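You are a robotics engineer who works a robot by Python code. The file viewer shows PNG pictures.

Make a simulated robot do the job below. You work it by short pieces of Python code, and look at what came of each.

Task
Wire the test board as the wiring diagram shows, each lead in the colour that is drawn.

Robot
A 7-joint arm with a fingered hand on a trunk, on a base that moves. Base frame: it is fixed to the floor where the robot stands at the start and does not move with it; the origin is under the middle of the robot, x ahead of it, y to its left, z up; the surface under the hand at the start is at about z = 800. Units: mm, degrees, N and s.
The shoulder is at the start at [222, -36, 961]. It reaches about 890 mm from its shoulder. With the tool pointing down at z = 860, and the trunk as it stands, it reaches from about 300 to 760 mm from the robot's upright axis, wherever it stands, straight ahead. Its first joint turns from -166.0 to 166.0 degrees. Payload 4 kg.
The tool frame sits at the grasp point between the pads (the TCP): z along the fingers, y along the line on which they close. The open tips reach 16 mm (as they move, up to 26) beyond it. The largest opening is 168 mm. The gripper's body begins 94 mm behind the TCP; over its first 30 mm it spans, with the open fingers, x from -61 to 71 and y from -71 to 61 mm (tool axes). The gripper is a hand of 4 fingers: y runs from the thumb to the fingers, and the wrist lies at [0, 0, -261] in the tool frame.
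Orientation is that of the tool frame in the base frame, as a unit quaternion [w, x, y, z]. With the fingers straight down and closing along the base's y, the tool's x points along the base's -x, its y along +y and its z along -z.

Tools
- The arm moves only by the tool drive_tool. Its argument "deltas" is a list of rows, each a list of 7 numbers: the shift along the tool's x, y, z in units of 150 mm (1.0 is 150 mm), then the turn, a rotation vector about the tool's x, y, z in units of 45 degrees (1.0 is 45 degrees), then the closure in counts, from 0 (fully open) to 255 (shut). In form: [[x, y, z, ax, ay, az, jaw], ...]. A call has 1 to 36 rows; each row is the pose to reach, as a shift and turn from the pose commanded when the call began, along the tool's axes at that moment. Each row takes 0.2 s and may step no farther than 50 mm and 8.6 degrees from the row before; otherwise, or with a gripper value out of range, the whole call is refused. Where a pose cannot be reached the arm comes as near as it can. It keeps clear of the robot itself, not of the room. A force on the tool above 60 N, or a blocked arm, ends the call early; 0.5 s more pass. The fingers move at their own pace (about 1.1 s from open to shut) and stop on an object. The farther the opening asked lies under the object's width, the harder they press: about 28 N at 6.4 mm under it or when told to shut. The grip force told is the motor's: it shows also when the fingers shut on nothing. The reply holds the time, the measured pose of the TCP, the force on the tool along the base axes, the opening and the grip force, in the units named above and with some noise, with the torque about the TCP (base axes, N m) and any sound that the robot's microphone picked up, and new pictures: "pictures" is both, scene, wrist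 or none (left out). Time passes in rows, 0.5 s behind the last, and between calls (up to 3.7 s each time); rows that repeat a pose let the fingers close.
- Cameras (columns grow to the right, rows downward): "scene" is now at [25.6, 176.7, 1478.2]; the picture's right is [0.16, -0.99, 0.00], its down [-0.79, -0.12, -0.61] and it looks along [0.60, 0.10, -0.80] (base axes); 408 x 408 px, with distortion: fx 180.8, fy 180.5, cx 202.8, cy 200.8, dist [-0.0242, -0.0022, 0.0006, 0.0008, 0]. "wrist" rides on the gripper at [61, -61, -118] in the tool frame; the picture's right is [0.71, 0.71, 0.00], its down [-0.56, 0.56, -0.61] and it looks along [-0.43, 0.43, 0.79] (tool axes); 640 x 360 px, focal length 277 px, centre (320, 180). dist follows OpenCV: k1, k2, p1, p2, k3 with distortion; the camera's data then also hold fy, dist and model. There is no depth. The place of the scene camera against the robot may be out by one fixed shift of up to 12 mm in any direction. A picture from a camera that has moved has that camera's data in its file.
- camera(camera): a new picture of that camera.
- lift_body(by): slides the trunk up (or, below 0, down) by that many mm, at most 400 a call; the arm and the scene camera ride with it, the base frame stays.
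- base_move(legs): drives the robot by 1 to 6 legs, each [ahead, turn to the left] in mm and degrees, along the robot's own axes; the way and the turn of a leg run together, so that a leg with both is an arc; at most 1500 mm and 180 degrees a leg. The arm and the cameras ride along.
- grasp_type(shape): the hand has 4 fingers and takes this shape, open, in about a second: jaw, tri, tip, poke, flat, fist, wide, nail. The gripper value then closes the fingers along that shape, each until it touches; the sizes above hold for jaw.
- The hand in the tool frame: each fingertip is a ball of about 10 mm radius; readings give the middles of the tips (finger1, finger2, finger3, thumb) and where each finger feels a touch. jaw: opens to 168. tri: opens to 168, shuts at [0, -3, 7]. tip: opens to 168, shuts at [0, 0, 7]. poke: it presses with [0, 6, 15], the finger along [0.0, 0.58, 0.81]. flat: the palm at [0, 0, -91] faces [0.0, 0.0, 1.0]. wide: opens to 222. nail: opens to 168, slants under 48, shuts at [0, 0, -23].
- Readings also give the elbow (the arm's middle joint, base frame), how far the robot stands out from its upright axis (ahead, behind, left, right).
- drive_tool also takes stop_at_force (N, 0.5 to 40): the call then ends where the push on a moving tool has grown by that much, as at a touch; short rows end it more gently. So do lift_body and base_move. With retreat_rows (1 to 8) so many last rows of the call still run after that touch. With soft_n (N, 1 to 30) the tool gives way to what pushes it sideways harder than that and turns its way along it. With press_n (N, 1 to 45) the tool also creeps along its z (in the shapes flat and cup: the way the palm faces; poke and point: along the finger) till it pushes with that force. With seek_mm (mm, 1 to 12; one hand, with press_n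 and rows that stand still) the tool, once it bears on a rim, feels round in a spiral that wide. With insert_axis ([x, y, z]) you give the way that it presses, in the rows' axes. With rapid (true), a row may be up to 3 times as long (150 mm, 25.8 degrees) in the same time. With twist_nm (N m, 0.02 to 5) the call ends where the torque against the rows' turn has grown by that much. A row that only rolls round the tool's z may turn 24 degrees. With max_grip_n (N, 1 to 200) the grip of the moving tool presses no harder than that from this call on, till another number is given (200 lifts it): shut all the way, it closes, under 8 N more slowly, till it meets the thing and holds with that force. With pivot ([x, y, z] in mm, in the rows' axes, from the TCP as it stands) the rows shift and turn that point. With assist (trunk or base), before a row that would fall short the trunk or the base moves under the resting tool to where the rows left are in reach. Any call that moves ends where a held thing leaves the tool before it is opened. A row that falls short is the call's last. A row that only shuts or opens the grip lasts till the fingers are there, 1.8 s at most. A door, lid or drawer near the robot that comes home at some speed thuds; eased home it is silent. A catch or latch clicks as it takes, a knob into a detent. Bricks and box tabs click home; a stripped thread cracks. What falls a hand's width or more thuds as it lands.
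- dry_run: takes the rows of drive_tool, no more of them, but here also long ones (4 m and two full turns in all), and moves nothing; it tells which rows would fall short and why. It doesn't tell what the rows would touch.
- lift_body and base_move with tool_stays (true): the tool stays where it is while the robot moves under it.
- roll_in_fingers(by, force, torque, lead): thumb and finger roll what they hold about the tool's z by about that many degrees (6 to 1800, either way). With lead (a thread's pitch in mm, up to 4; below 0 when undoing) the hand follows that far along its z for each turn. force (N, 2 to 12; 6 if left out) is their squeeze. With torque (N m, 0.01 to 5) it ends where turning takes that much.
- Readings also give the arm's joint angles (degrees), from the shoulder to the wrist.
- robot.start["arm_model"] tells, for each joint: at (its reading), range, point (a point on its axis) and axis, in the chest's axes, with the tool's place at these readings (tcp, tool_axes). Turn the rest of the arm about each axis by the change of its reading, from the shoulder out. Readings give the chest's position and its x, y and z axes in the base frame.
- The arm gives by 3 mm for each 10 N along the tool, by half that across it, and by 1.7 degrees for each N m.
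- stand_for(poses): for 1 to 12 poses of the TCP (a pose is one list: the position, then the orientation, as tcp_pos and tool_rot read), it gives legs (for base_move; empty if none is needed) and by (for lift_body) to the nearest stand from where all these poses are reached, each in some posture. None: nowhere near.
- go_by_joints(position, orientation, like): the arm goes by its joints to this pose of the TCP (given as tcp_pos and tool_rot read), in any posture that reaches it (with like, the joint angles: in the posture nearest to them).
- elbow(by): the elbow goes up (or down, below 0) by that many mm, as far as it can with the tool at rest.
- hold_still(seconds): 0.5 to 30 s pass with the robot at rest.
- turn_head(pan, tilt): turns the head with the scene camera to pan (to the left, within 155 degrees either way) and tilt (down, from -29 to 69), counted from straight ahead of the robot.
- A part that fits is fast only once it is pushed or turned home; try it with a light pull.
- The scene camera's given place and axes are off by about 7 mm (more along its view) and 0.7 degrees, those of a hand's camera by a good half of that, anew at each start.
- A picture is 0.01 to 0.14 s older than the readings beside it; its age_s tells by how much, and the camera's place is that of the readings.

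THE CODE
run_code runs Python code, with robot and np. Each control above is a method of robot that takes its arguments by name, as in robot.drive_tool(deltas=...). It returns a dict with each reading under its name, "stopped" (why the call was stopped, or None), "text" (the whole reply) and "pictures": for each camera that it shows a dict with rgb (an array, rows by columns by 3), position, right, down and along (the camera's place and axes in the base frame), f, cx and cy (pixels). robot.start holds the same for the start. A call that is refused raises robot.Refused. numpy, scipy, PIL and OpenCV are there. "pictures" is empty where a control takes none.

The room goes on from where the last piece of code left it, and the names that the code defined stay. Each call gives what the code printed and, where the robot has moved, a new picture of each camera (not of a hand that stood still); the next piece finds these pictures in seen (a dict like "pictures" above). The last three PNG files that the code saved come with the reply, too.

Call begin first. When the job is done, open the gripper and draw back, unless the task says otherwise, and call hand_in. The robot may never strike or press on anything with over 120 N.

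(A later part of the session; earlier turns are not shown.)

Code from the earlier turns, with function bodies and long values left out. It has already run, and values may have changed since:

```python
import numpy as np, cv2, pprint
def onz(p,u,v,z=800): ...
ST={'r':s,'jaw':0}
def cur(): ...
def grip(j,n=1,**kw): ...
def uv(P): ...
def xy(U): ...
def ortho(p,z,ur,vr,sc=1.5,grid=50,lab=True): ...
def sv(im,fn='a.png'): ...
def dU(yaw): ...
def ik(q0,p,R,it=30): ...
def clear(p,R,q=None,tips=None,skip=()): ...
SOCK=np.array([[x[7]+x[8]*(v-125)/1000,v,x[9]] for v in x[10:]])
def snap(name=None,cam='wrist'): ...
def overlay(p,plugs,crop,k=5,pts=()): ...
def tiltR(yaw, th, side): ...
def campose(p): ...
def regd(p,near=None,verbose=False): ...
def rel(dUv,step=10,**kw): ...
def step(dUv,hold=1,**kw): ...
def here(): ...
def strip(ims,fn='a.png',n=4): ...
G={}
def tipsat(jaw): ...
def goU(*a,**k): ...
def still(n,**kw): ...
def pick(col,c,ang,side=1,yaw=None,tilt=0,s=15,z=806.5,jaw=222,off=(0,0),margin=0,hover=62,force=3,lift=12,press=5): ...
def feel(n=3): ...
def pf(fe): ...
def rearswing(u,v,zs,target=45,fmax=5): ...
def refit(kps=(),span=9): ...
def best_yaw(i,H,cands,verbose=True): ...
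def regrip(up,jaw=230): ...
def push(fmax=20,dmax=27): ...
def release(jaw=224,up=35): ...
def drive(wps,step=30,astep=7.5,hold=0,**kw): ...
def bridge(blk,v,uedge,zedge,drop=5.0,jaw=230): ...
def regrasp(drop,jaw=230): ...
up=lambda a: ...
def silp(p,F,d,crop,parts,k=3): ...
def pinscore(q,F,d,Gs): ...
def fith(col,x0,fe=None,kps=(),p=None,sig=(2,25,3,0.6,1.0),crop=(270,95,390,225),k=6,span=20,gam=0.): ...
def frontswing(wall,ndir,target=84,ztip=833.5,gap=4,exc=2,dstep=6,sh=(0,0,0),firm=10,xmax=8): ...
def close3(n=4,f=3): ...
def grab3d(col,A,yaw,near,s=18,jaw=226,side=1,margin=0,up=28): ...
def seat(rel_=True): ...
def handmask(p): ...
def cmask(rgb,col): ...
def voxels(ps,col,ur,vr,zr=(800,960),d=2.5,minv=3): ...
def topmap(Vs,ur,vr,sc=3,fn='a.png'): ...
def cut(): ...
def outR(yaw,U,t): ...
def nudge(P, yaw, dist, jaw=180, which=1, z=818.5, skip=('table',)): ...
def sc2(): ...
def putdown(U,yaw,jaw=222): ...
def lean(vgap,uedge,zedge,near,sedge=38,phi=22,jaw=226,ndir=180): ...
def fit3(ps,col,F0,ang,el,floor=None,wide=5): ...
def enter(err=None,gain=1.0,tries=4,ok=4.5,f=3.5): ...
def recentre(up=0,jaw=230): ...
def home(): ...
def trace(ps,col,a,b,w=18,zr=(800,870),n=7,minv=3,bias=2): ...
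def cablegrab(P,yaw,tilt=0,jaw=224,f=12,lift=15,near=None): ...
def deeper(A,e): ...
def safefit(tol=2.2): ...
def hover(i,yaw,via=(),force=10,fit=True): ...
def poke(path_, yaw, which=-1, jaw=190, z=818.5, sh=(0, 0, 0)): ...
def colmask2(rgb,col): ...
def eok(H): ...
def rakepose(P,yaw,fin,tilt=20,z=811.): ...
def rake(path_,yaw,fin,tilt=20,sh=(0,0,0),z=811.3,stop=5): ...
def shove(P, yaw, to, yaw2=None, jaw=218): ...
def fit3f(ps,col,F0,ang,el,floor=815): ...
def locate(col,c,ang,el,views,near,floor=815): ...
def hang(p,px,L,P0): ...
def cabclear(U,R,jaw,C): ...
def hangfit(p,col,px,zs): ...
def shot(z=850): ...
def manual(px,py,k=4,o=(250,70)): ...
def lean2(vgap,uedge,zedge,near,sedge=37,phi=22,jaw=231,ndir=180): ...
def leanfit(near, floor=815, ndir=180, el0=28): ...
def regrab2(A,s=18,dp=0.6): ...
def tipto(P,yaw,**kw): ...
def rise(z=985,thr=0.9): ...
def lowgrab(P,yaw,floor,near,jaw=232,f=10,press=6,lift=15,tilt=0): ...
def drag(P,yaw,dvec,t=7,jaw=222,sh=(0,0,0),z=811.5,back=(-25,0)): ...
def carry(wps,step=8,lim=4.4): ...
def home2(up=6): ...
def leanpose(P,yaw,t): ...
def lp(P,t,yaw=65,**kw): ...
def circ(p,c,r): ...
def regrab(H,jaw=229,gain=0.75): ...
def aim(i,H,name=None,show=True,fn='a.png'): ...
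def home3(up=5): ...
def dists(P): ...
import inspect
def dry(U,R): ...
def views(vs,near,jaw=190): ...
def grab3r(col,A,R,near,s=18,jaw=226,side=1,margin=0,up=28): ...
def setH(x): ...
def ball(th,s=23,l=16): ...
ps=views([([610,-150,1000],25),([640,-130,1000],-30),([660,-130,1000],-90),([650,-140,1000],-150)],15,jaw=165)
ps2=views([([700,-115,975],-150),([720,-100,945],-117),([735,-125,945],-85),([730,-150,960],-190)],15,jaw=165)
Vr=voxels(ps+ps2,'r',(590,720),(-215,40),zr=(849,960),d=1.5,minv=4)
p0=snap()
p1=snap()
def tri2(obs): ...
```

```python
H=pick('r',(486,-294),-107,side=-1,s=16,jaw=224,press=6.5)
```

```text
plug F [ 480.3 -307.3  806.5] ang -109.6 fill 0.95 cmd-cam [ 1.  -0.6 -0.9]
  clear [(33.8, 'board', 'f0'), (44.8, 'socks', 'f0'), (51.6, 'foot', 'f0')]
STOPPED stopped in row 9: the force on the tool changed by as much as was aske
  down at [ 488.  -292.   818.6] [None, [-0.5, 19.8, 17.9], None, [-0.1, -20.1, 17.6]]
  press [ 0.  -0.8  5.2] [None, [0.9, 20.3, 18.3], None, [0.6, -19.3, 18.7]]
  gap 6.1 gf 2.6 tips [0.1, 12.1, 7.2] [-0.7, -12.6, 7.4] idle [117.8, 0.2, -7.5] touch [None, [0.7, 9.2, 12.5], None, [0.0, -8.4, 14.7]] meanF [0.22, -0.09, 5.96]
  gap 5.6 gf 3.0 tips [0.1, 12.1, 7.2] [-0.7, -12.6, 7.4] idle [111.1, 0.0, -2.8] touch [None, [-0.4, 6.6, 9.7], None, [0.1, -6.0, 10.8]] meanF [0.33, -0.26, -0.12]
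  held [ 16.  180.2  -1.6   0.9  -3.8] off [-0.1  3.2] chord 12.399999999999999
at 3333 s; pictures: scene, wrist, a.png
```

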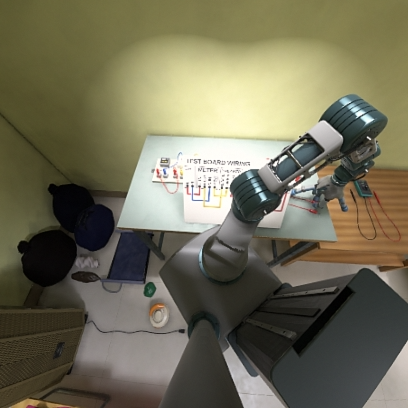

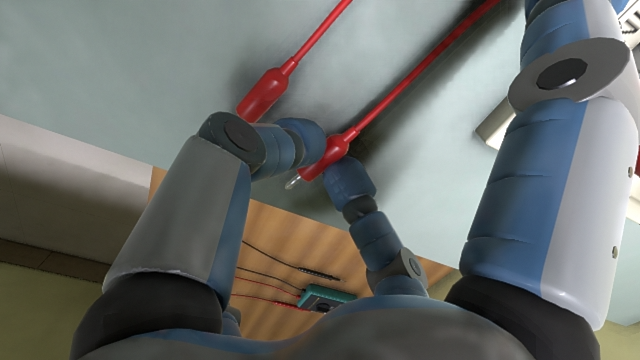

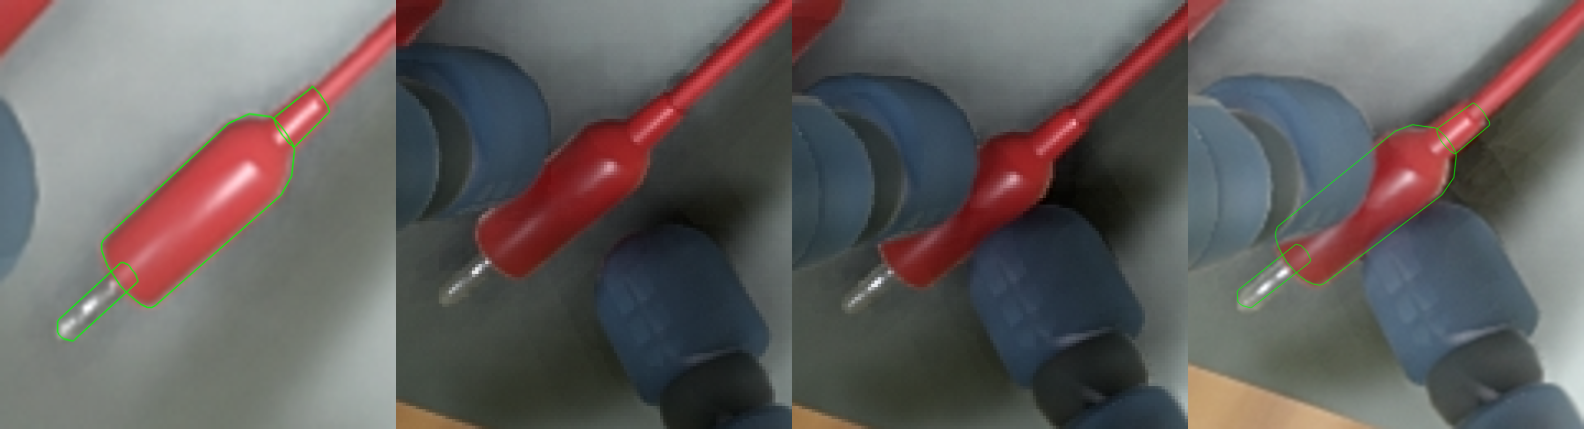

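```python
r=rel([0,0,-9],step=1.5,stop_at_force=2); grip(224,n=2); rel([0,0,25],step=8)
H=pick('r',(486,-294),-109,side=-1,s=16,jaw=224,press=7.6)
```

```text
plug F [ 482.5 -308.7  806.5] ang -108.8 fill 0.94 cmd-cam [ 0.1 -1.1  0.9]
  clear [(33.5, 'board', 'f0'), (44.4, 'socks', 'f0'), (52.3, 'foot', 'f0')]
STOPPED stopped in row 8: the force on the tool changed by as much as was aske
  down at [ 488.8 -295.9  818.9] [None, [0.6, 20.7, 17.8], None, [0.6, -20.1, 18.4]]
  press [ 0.7 -0.2  5.1] [None, [0.7, 20.8, 17.8], None, [1.9, -19.7, 17.6]]
  press [0.9 0.5 7.2] [None, [1.1, 19.5, 17.9], None, [1.0, -21.4, 17.6]]
  gap 7.5 gf 3.0 tips [-0.2, 13.1, 7.8] [0.3, -13.4, 6.8] idle [116.9, -0.1, -6.4] touch [None, [1.9, 10.0, 14.3], None, [1.6, -9.4, 14.2]] meanF [0.62, 0.1, 7.8]
  gap 7.4 gf 2.1 tips [-0.2, 13.1, 7.8] [0.3, -13.4, 6.8] idle [110.3, 0.2, -2.9] touch [None, [0.1, 5.0, 8.9], None, [0.7, -6.5, 10.3]] meanF [0.56, 0.01, -0.62]
  held [ 13.3 178.6  -0.9   0.   -2.8] off [-0.2  2.6] chord 11.5
at 3350 s; pictures: scene, wrist, a.png
```

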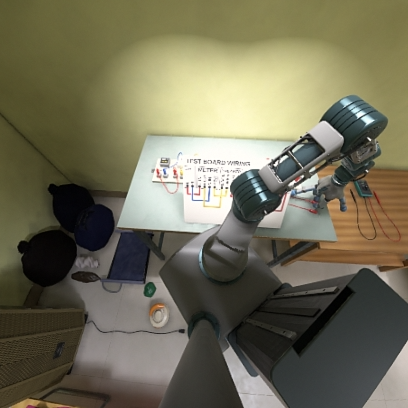

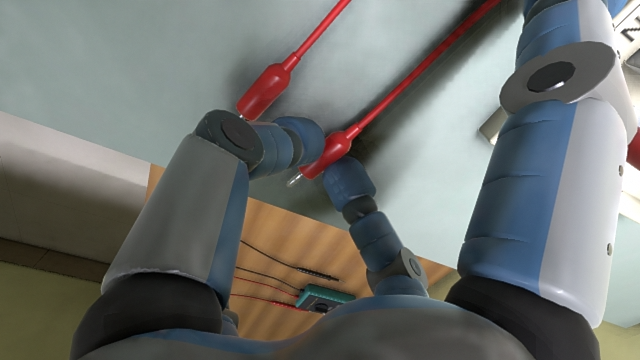

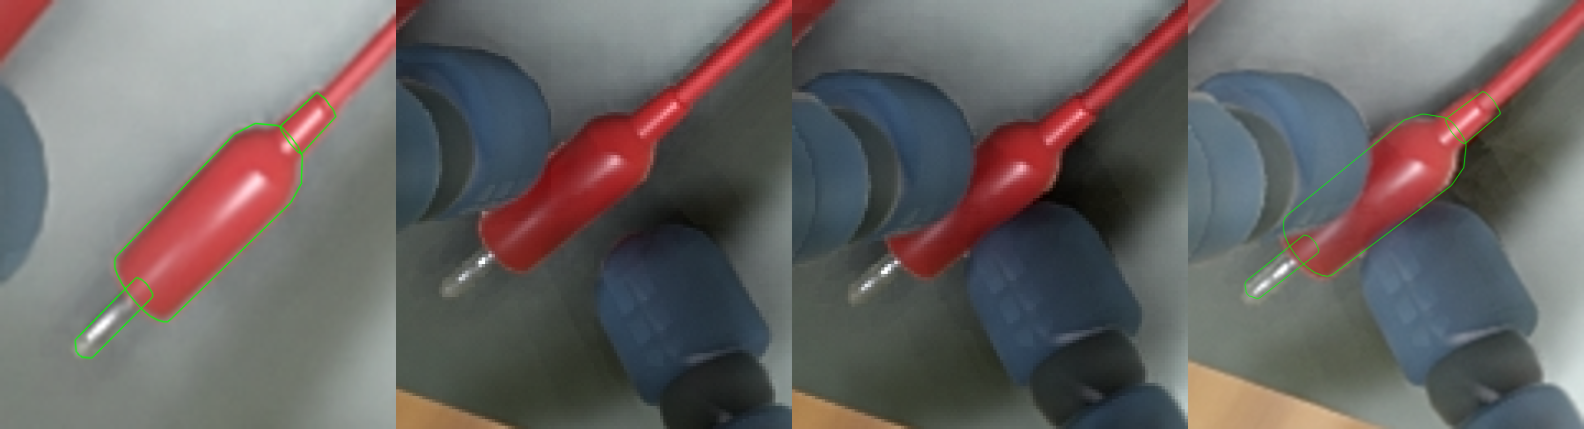

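```python
carry([([500,-278,868],-98),([522,-255,915],-68),([555,-215,930],-35),([590,-160,930],-10)],step=8)
```

```text
[500, -278, 868] -98 [ 0.   0.3 -0.7] off [-0.2  2.8] y -1.0 chord 10.9 dist 26.5 zc 7.3
[522, -255, 915] -68 [0.  0.9 0.7] off [-0.4  3.5] y -0.4 chord 10.6 dist 26.5 zc 7.3
[555, -215, 930] -35 [ 0.4  0.6 -0.5] off [-0.2  3.2] y -0.4 chord 10.3 dist 26.5 zc 7.3
[590, -160, 930] -10 [-0.1 -0.5  0.5] off [0.4 3. ] y -0.5 chord 11.2 dist 26.5 zc 7.3
at 3359 s; pictures: scene, wrist, a.png
```

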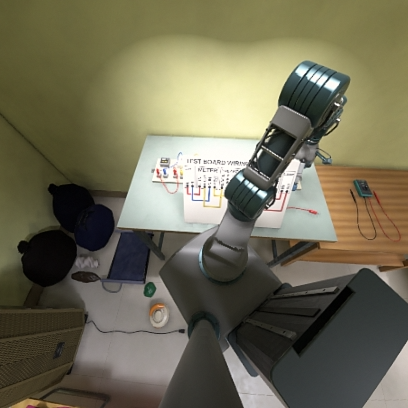

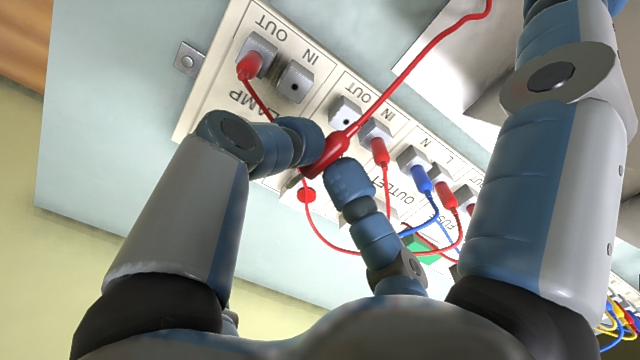

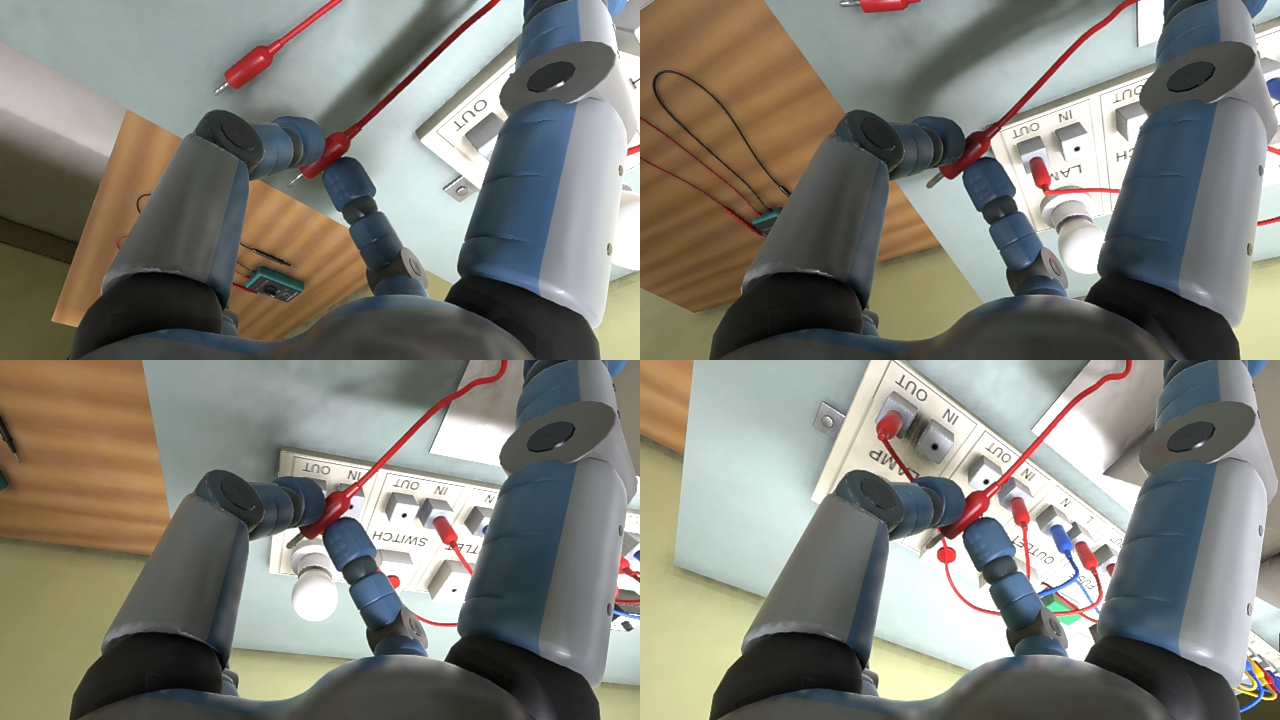

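```python
carry([([612,-131,925],-10),([613,-131,885],-10),([613,-131,864],-10)],step=6)
H=refit(span=12); sv(H['im'],'b.png')
```

```text
[612, -131, 925] -10 [-0.7 -0.2  0.1] off [0.5 3.2] y -0.8 chord 11.1 dist 26.5 zc 7.3
[613, -131, 885] -10 [-0.2 -0.2  0.2] off [0.2 2.7] y -0.5 chord 10.8 dist 26.5 zc 7.3
[613, -131, 864] -10 [ 0.7 -0.4 -0.2] off [0.2 3.3] y -0.2 chord 10.2 dist 26.5 zc 7.3
  refit [ 13.8 185.7  -0.   -0.3  -2.6] tip [-29.9  -0.3   6.5] off [-0.   2.6] y -0.2 chord 10.4 dist 26.5 zc 6.9
at 3364 s; pictures: scene, wrist, a.png, b.png
```

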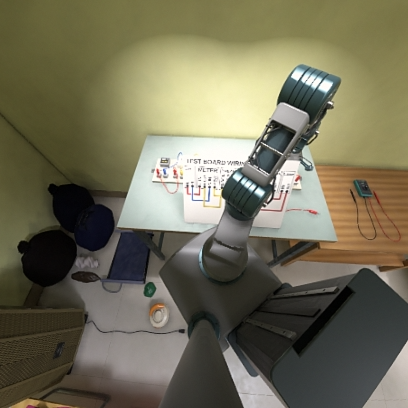

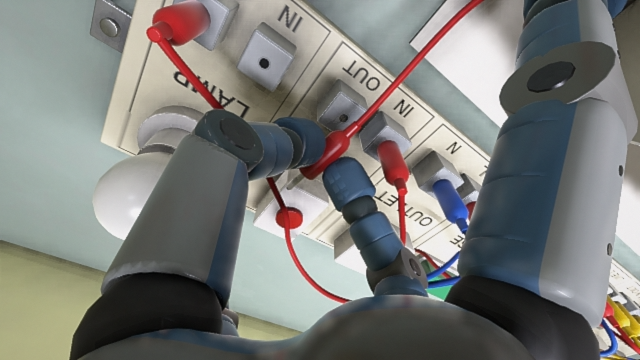

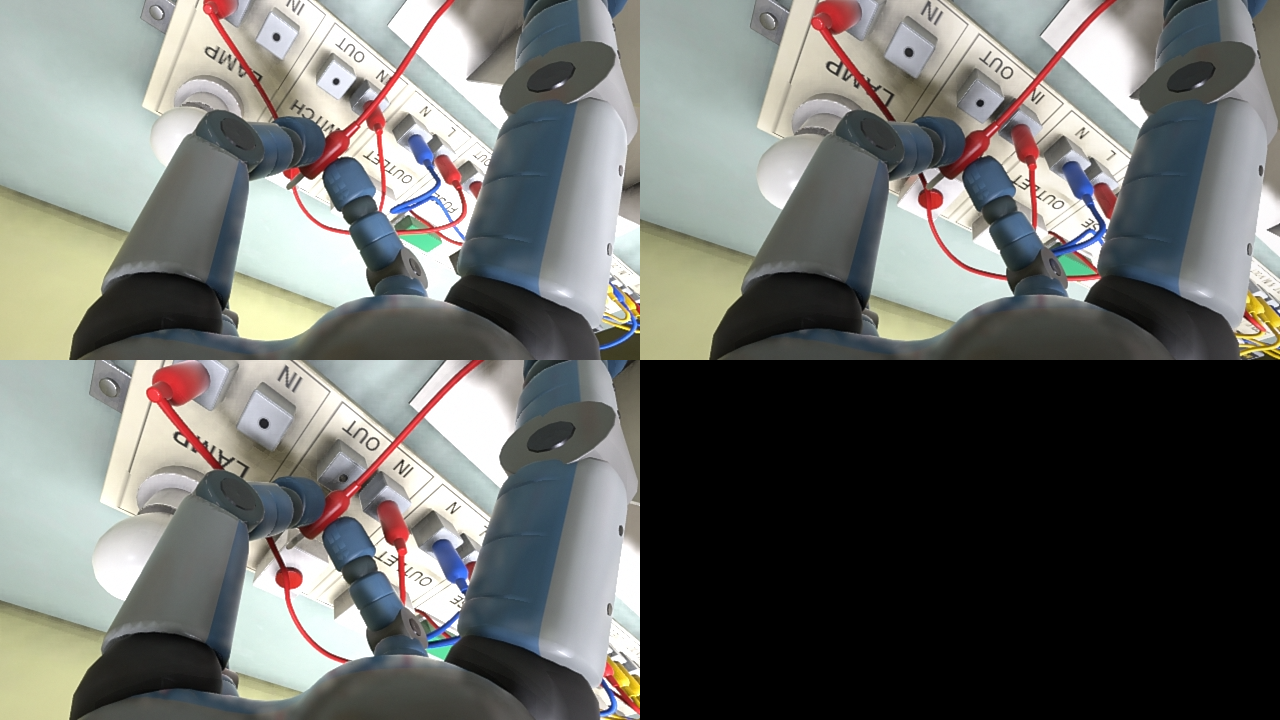

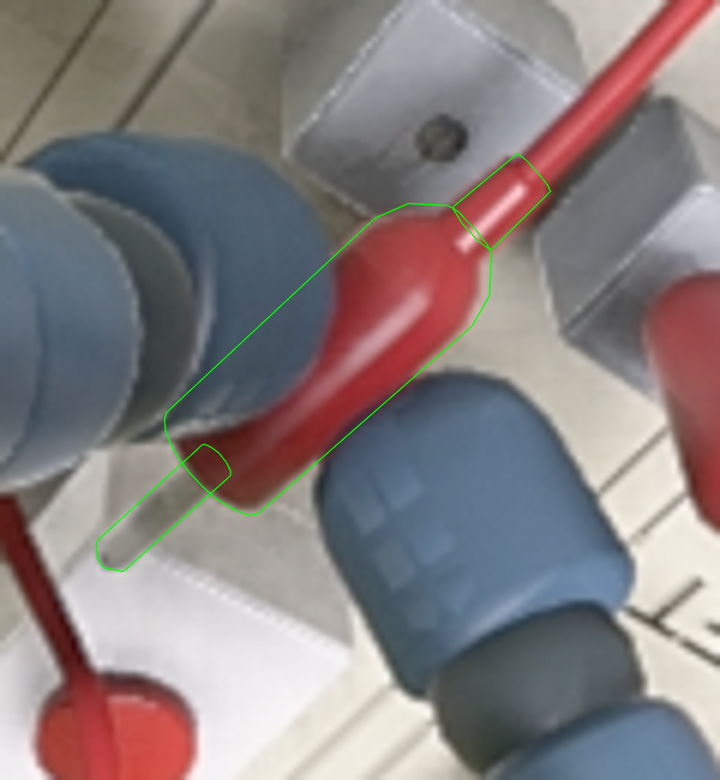

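```python
src=inspect.getsource(lean2).replace('def lean2(','def lean3(').replace('ndir=180):','ndir=180,z0=34):').replace('U[2]=zedge+34','U[2]=zedge+z0').replace('step=10,hold=1,margin=3','step=5,hold=1,margin=2')
exec(src); LEAN3SRC=src
lean3(-131,SOCK[15,0]+11.2,840.7,15,sedge=35.5,ndir=-10,z0=21); A=leanfit(15,ndir=-10,el0=32); strip(G['ims']+[A['im']])
```

```text
lean shift [-1.3 -2.   0. ] z 843.7 [0.1, 0.4, 0.1, 0.5, 1.9] off [0.3 1.5] y 0.1 chord 9.3 dist 23.7 zc 6.0
  gap 16.0 gf 0.0 tips [-0.9, 17.6, 6.6] [-1.2, -17.2, 6.0] idle [123.9, -0.1, -12.8] touch None meanF [-0.02, 0.12, 0.08]
  F [ 640.  -133.4  826.9] ang -4.6 el 22.9 tip [ 654.7 -134.5  820.6] relief [ 603.3 -130.4  842.4] cmd-true [-0.4 -1.6  0.5]
at 3371 s; pictures: scene, wrist, a.png
```

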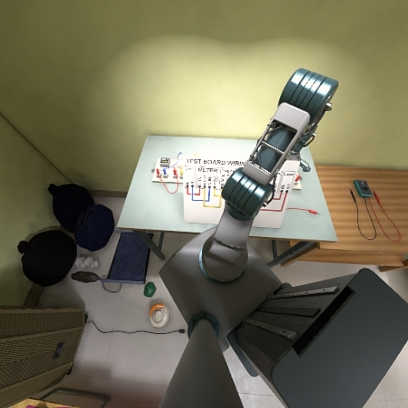

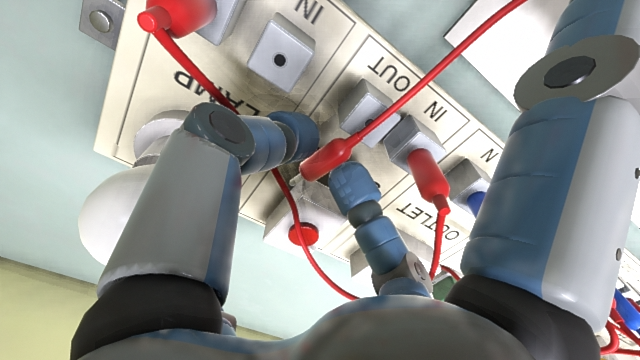

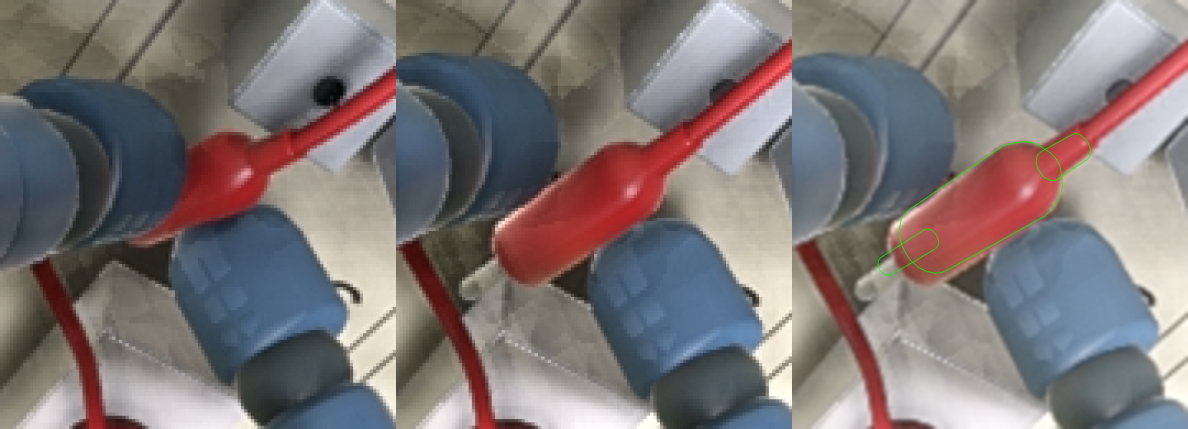

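```python
ST['blend']=False; grip(222,n=2); ST['blend']=True
rel([0,0,35],step=6); print(rise(935)); pa=regd(snap(),15); print(rise(990))
goU([670,-135,1000],-10,step=15,margin=4); goU([670,-135,1000],-90,step=15,astep=8,margin=4); goU([670,-135,1000],-160,step=15,astep=8,margin=4); goU([625,-140,1000],-160,step=15,margin=4)
ps=views([([622,-140,935],-155),([620,-138,925],-185),([618,-142,935],-215)],15)
sv(np.vstack([np.hstack([pa['rgb'],ps[0]['rgb']]),np.hstack([p['rgb'] for p in ps[1:]])]),'a.png')
A=fit3([pa]+ps,'r',np.array([641,-134,833.]),-6,14)
```

```text
True
True
[622, -140, 935] -155 [ 0.4 -0.2 -0.2] True
[620, -138, 925] -185 [0.3 0.1 0.1] True
[618, -142, 935] -215 [-0.   0.1  0.2] True
  F [ 639.  -136.6  836.2] ang -8.1 el 12.9 tip [ 654.4 -138.8  832.6] relief [ 600.4 -131.1  845.2]
at 3397 s; pictures: scene, wrist, a.png, b.png
```

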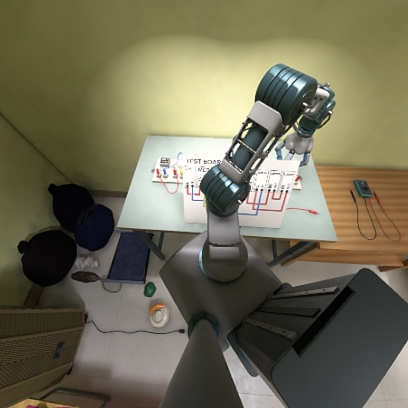

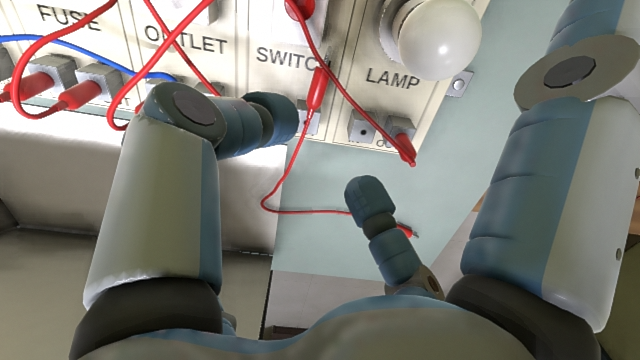

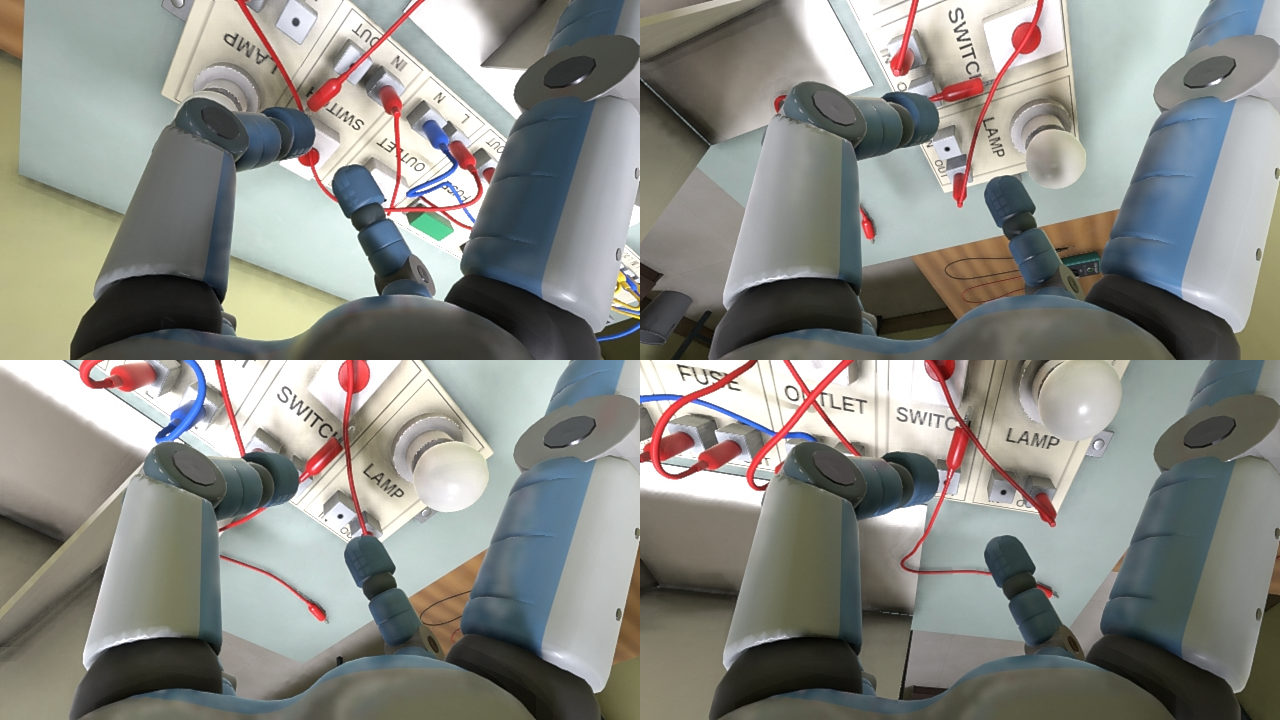

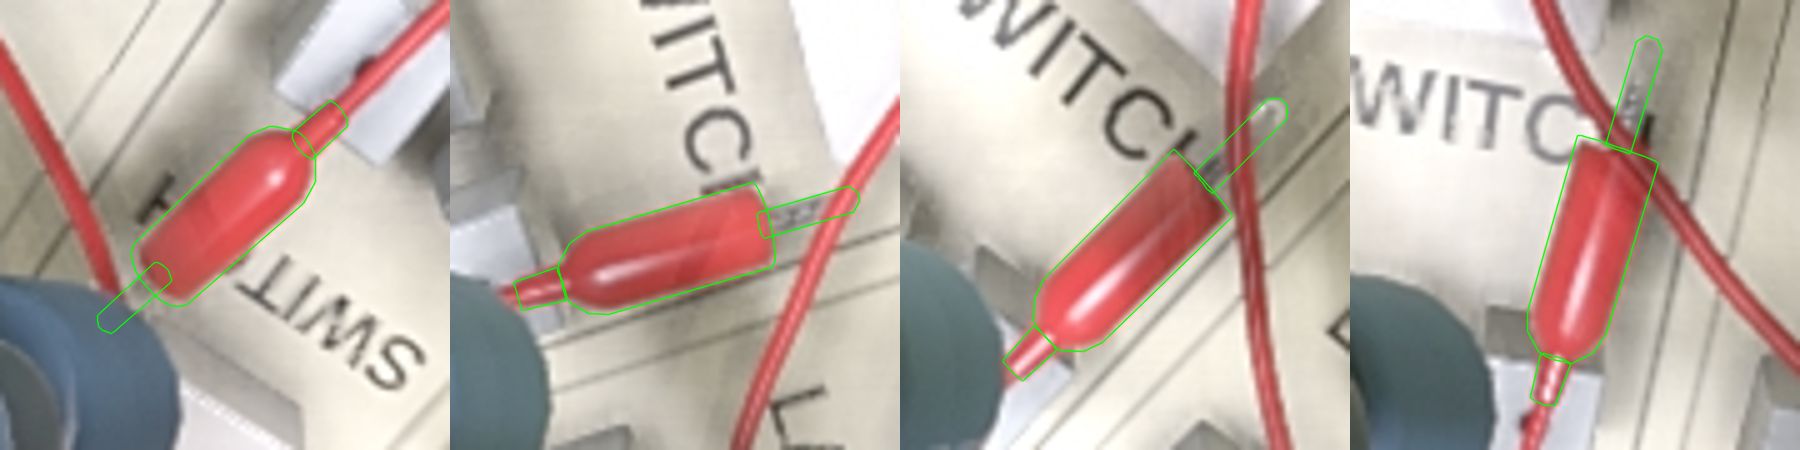

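```python
goU([620,-134,932],-188,step=12,astep=6,margin=3); grip(227)
H=grab3d('r',deeper(A,0.3),-188,15,s=19,jaw=227); print(eok(H))
```

```text
clear [(6.9, 'socks', 'f1'), (13.8, 'plugs', 'f3'), (15.1, 'board', 'f1')]
  shift [0. 0. 0.]
  grabbed off [-1.1  2.7] y -0.0 chord 11.7 dist 25.7 zc 7.1 [20.3 23.5  0.5  0.3  3.1]
False
at 3407 s; pictures: scene, wrist, a.png
```

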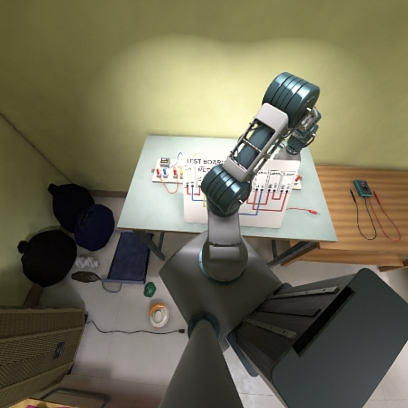

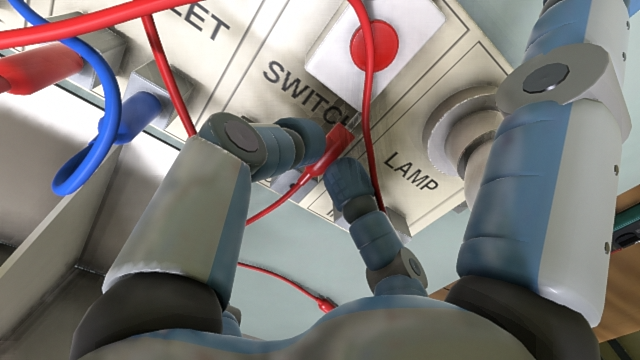

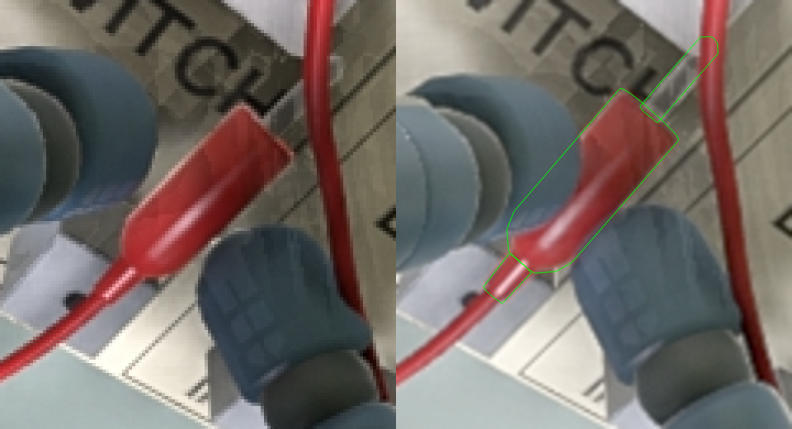

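```python
H=regrab(H,gain=0.6); print(eok(H))
```

```text
move 2.9
  refit [20.6 20.2  1.7  1.5 -0.7] tip [34.5  2.5 18.9] off [0.  0.6] y 1.1 chord 11.9 dist 28.1 zc 7.5
True
at 3413 s; pictures: scene, wrist, a.png
```

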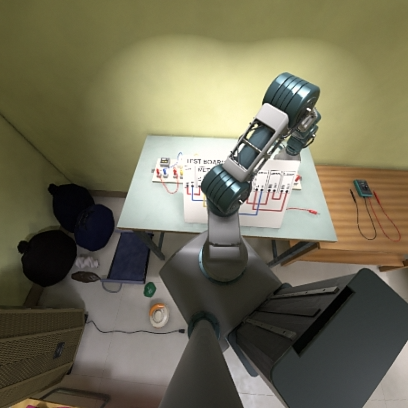

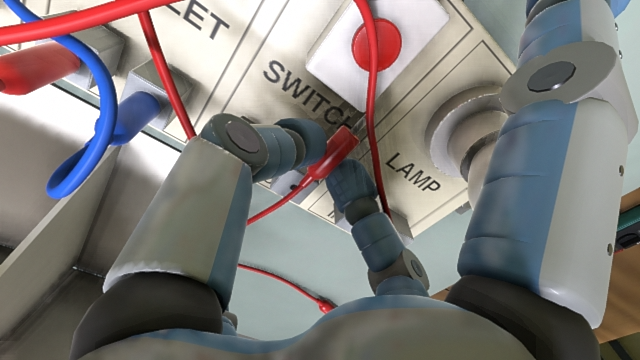

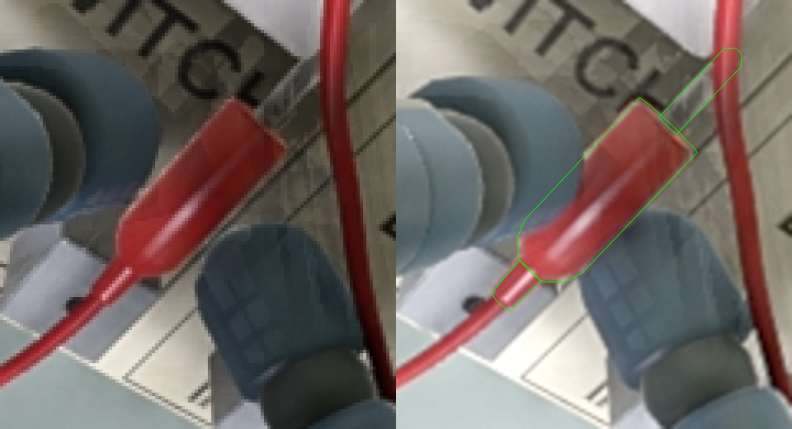

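```python
rel([-1.5,0,0],step=2)
for k in range(3):
    r=step([-0.4,0,-1.3],hold=2); F=uv(r['mean force']); x=G['H']['x'].copy(); x[1]+=3; setH(x); H=refit(span=5); print(F,uv(cur()[0]+cur()[1]@H['tip']))
    if F[2]>2.5: break
im0=H['im']; rel([0,0,14],step=4,hold=1); H=refit(span=6); strip([im0,H['im']]); print(here()[0])
```

```text
refit [20.1 25.7  0.2  1.5 -0.9] tip [32.9  1.6 21.7] off [0.1 0.1] y 1.4 chord 13.4 dist 28.1 zc 7.5
[ 1.4 -0.3  1.2] [ 650.1 -140.4  823. ]
  refit [19.8 30.9  0.8  1.1 -1.7] tip [31.6  1.6 23.8] off [0.4 0.2] y 1.1 chord 13.3 dist 28.1 zc 7.5
[0.8 0.1 1.7] [ 648.2 -140.1  818.8]
  refit [20.2 30.9 -0.3  0.9 -2.1] tip [32.1  0.7 23.7] off [0.3 0.4] y 1.0 chord 11.8 dist 28.1 zc 7.5
[ 1.  -0.9  2.1] [ 649.1 -138.6  818.8]
  refit [20.  27.5  1.8  1.3 -1. ] tip [32.4  2.4 22.5] off [0.2 0.1] y 0.6 chord 11.8 dist 28.1 zc 7.5
[ 616.3 -134.3  855.5]
at 3419 s; pictures: scene, wrist, a.png
```

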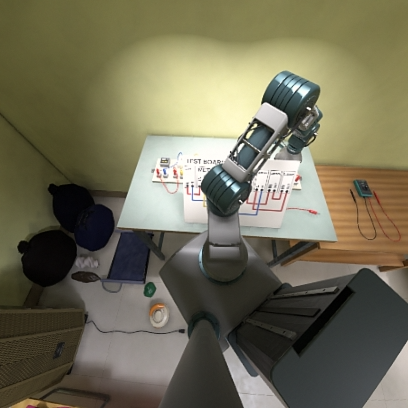

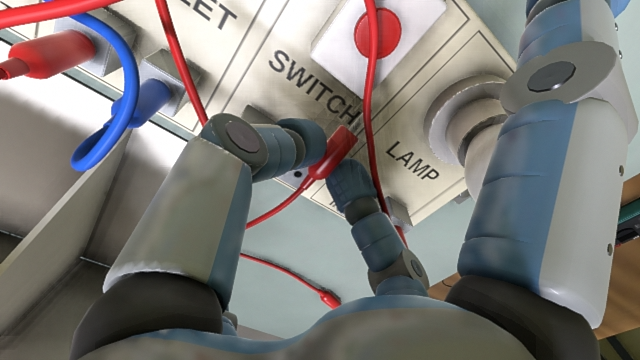

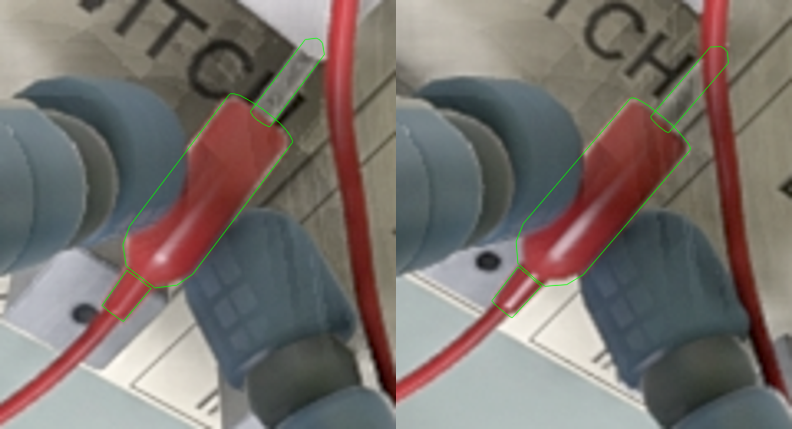

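```python
goU([614,-134,862],-184,step=4,margin=0); goU([615,-117,862],-180,step=5,astep=3,hold=1,margin=0); H=refit(span=5)
p=regd(snap(),15); t,R=campose(p); print('off' in p, 'cmd-true',here()[0]-uv(t),'tip',uv(t+R@H['tip']))
sv(overlay(p,[(t+R@H['F'],R@H['d'])],(250,0,450,200),k=5,pts=[xy(q) for q in ([652,-129,842],[652,-95,842],[652,-129,815],[652,-95,815],[702,-95,842],[652,-112,842],SOCK[15])]))
```

```text
refit [20.3 23.7  0.2  1.4 -1. ] tip [33.7  1.5 20.5] off [0.6 0.1] y 1.2 chord 12.0 dist 28.1 zc 7.5
False cmd-true [ 0.3 -1.1 -0.1] tip [ 648.4 -117.4  841.2]
at 3421 s; pictures: scene, wrist, a.png
```

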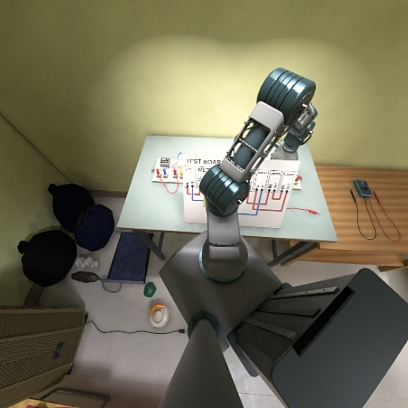

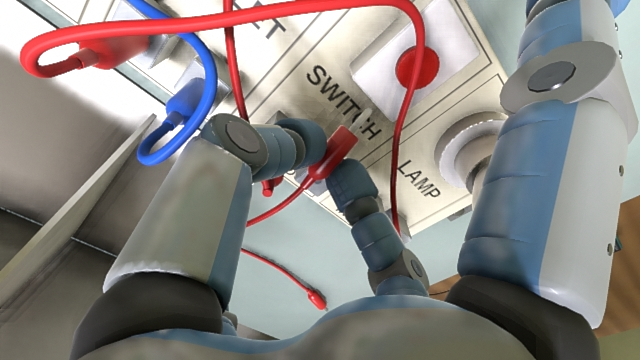

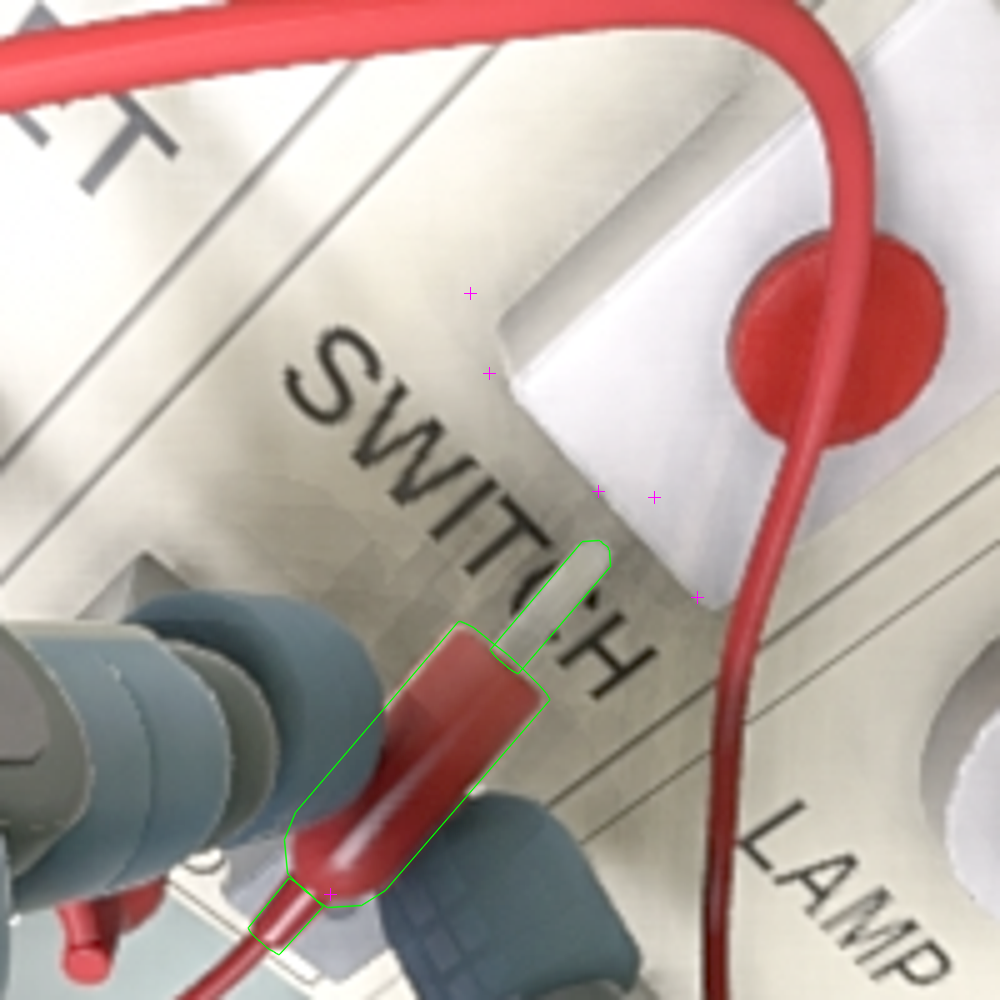

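```python
src=inspect.getsource(frontswing).replace('def frontswing(','def frontswing2(').replace('xmax=8):','xmax=8,th=0,up0=20,up1=18):').replace('R=dU(yawfor(ndir,sd))','R=tiltR(yawfor(ndir,sd),th,sd)').replace('al=90-sd*(90-x[1])','al=th+90-sd*(90-x[1])').replace('[0,0,20]','[0,0,up0]').replace('rel([0,0,18],step=6,hold=1)','rel([0,0,up1],step=6,hold=1)')
exec(src); FS2SRC=src
R=tiltR(-180,10,1); U=np.array([650,-116,827])-uv(R@(H['F']+14*H['d'])); print(U,clear(xy(U),R)[:4])
H=frontswing2((652.3,-116),0,target=66,ztip=827,gap=3,th=10,up0=6,up1=3,firm=0,xmax=4)
```

```text
[ 622.1 -114.5  852. ] [(5.6, 'socks', 'f3'), (10.6, 'plugs', 'f3'), (16.1, 'board', 'f0'), (17.8, 'lamp', 'f1')]
  swing a40+0:43 s20 e-1 F0.6 | a46+0:48 s20 e-0 F0.7 | a52+0:55 s20 e-0 F0.8 | a58+0:61 s19 e-1 F1.2 | a62+0:62 s19 e-0 F0.8 | a66+0:67 s19 e-0 F0.7
  refit [19.3 54.3  0.8  1.1 -0.5] tip [21.   1.6 35.3] off [0.  0.2] y 1.1 chord 11.9 dist 28.1 zc 7.5
at 3433 s; pictures: scene, wrist, a.png
```

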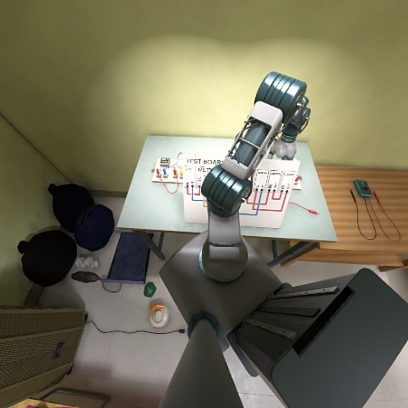

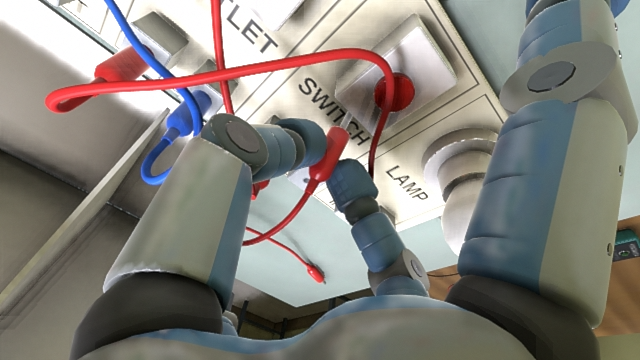

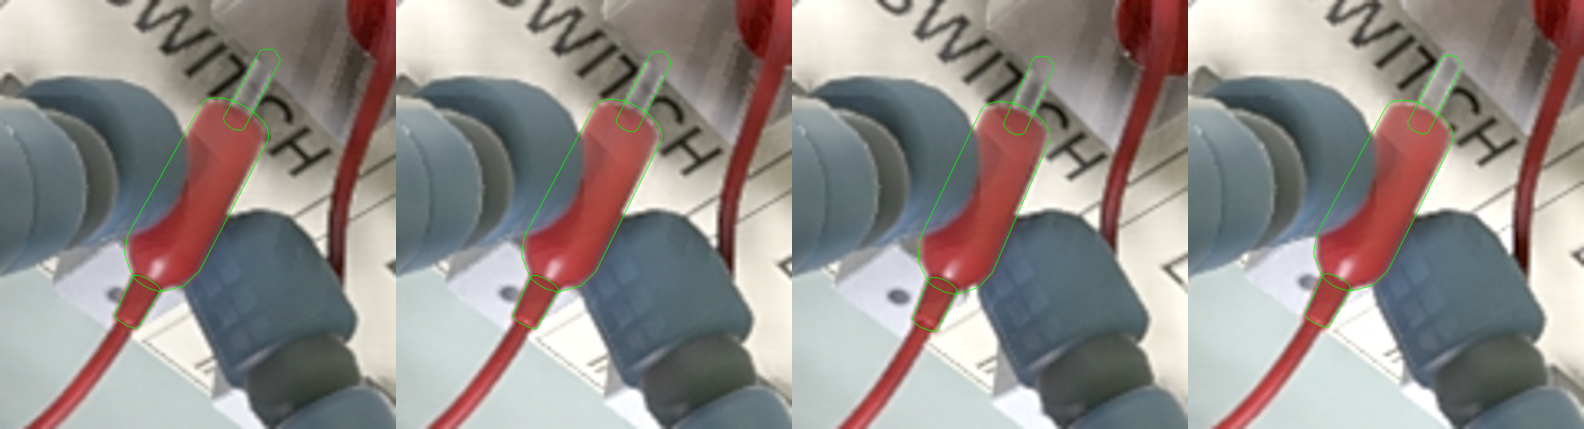

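```python
H=frontswing2((652.3,-116),0,target=86,ztip=832.5,gap=3,th=0,up0=2,up1=14,firm=10,xmax=6)
best_yaw(16,G['H'],[-240,-230,-220,-210,-195,-180,-165,-150,-140,-130,-120,-105,-60,-45,-30,30,45]);
```

```text
swing a60+0:61 s19 e-0 F1.0 | a66+0:65 s18 e0 F0.8 | a72+0:71 s18 e0 F0.7 | a78+0:77 s18 e1 F1.2 | a82+0:82 s17 e0 F0.7 | a86+0:86 s17 e1 F1.0
  refit [17.9 79.4 -1.8  1.9  1.3] tip [ 4.9  0.8 40.5] off [-0.1  0.2] y 2.5 chord 11.6 dist 25.2 zc 6.8
   (-240, (9.6, 'plugs', 'f1'), 96, np.float64(0.0))
   (-230, (5.8, 'plugs', 'f1'), 86, np.float64(0.0))
   (-220, (1.4, 'lamp', 'f0'), 75, np.float64(0.0))
   (-210, (-13.1, 'lamp', 'f0'), 65, np.float64(0.1))
   (-195, (-28.9, 'lamp', 'f0'), 50, np.float64(0.1))
   (-180, (-16.1, 'lamp', 'f0'), 36, np.float64(0.0))
   (-165, (-1.3, 'plugs', 'f1'), 23, np.float64(0.4))
   (-150, (-9.0, 'switch', 'f0'), 10, np.float64(0.0))
   (-140, (-10.0, 'switch', 'f0'), 3, np.float64(0.4))
   (-130, (-10.0, 'switch', 'f0'), -4, np.float64(0.2))
   (-120, (1.7, 'switch', 'f0'), -11, np.float64(0.0))
   (-105, (4.5, 'lamp', 'f1'), -21, np.float64(0.0))
   (-60, (-8.8, 'card', 'cam'), -56, np.float64(0.3))
   (-45, (7.6, 'card', 'wrist'), -70, np.float64(0.0))
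   (-30, (-7.9, 'lamp', 'f2'), -83, np.float64(0.1))
   (30, (-2.7, 'plugs', 'f3'), 172, np.float64(86.9))
   (45, (4.8, 'plugs', 'f3'), 172, np.float64(15.8))
at 3447 s; pictures: scene, wrist, a.png
```

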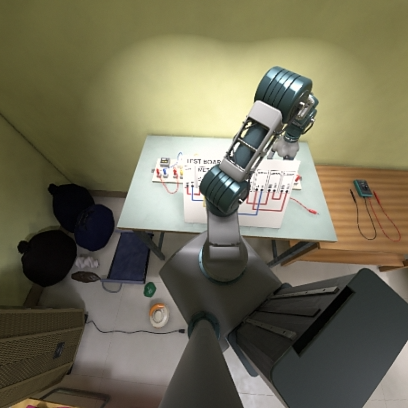

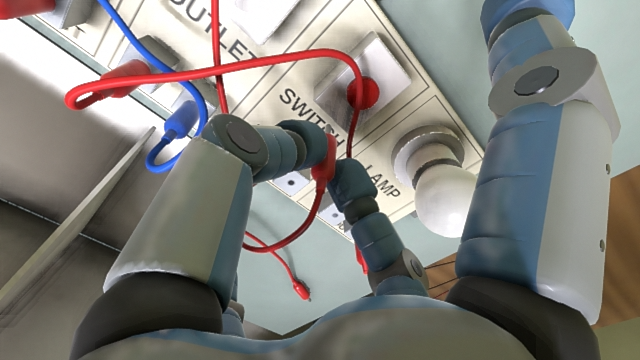

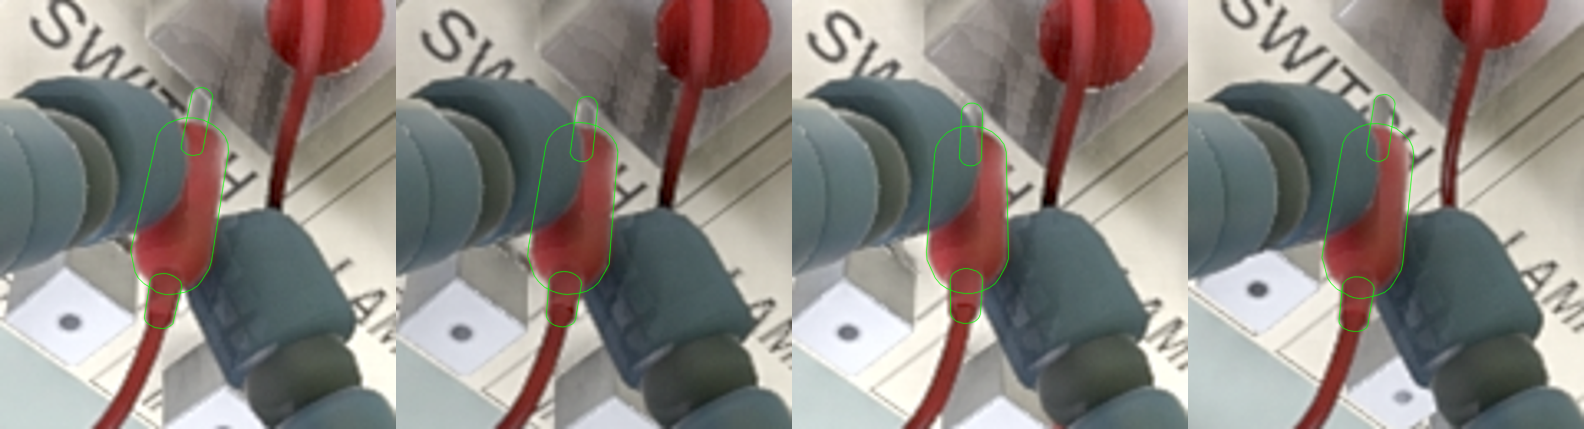

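```python
grip(255,n=3,max_grip_n=10); U0=here()[0]
for U,y in [([U0[0]-6,U0[1],925],-180),([615,-140,955],-180),([596,-178,955],-237)]:
    r=goU(U,y,step=10,astep=5,margin=4,hold=2); print(np.round(U),uv(r['mean force']),pf(feel(1)))
H=safefit(); ims=[]
for z in (895,872):
    r=tipto([SOCK[16,0]-2,SOCK[16,1],z],-237,step=8,astep=4,hold=2,margin=2); print(z,uv(r['mean force']),pf(feel(1))); ims.append(snap()['rgb'])
sv(np.vstack(ims),'a.png'); print(H['x'])
```

```text
[ 639. -114.  925.] [0.  0.  0.3] off [ 0.2 -0.2] y 2.4 chord 11.3 dist 25.2 zc 6.8
[ 615 -140  955] [-0.1  0.4 -0.5] off [-0.3  0. ] y 1.9 chord 12.2 dist 25.2 zc 6.8
[ 596 -178  955] [-0.1  0.2  0.1] off [0.2 0.2] y 1.3 chord 12.5 dist 25.2 zc 6.8
895 [-0.  -0.1  0.2] off [-0.1 -0.1] y 1.9 chord 11.7 dist 25.2 zc 6.8
872 [-0.  -0.2 -0.6] off [-0.2 -0.2] y 1.6 chord 12.8 dist 25.2 zc 6.8
[17.8 80.3 -2.6  1.5  1.1]
at 3456 s; pictures: scene, wrist, a.png
```

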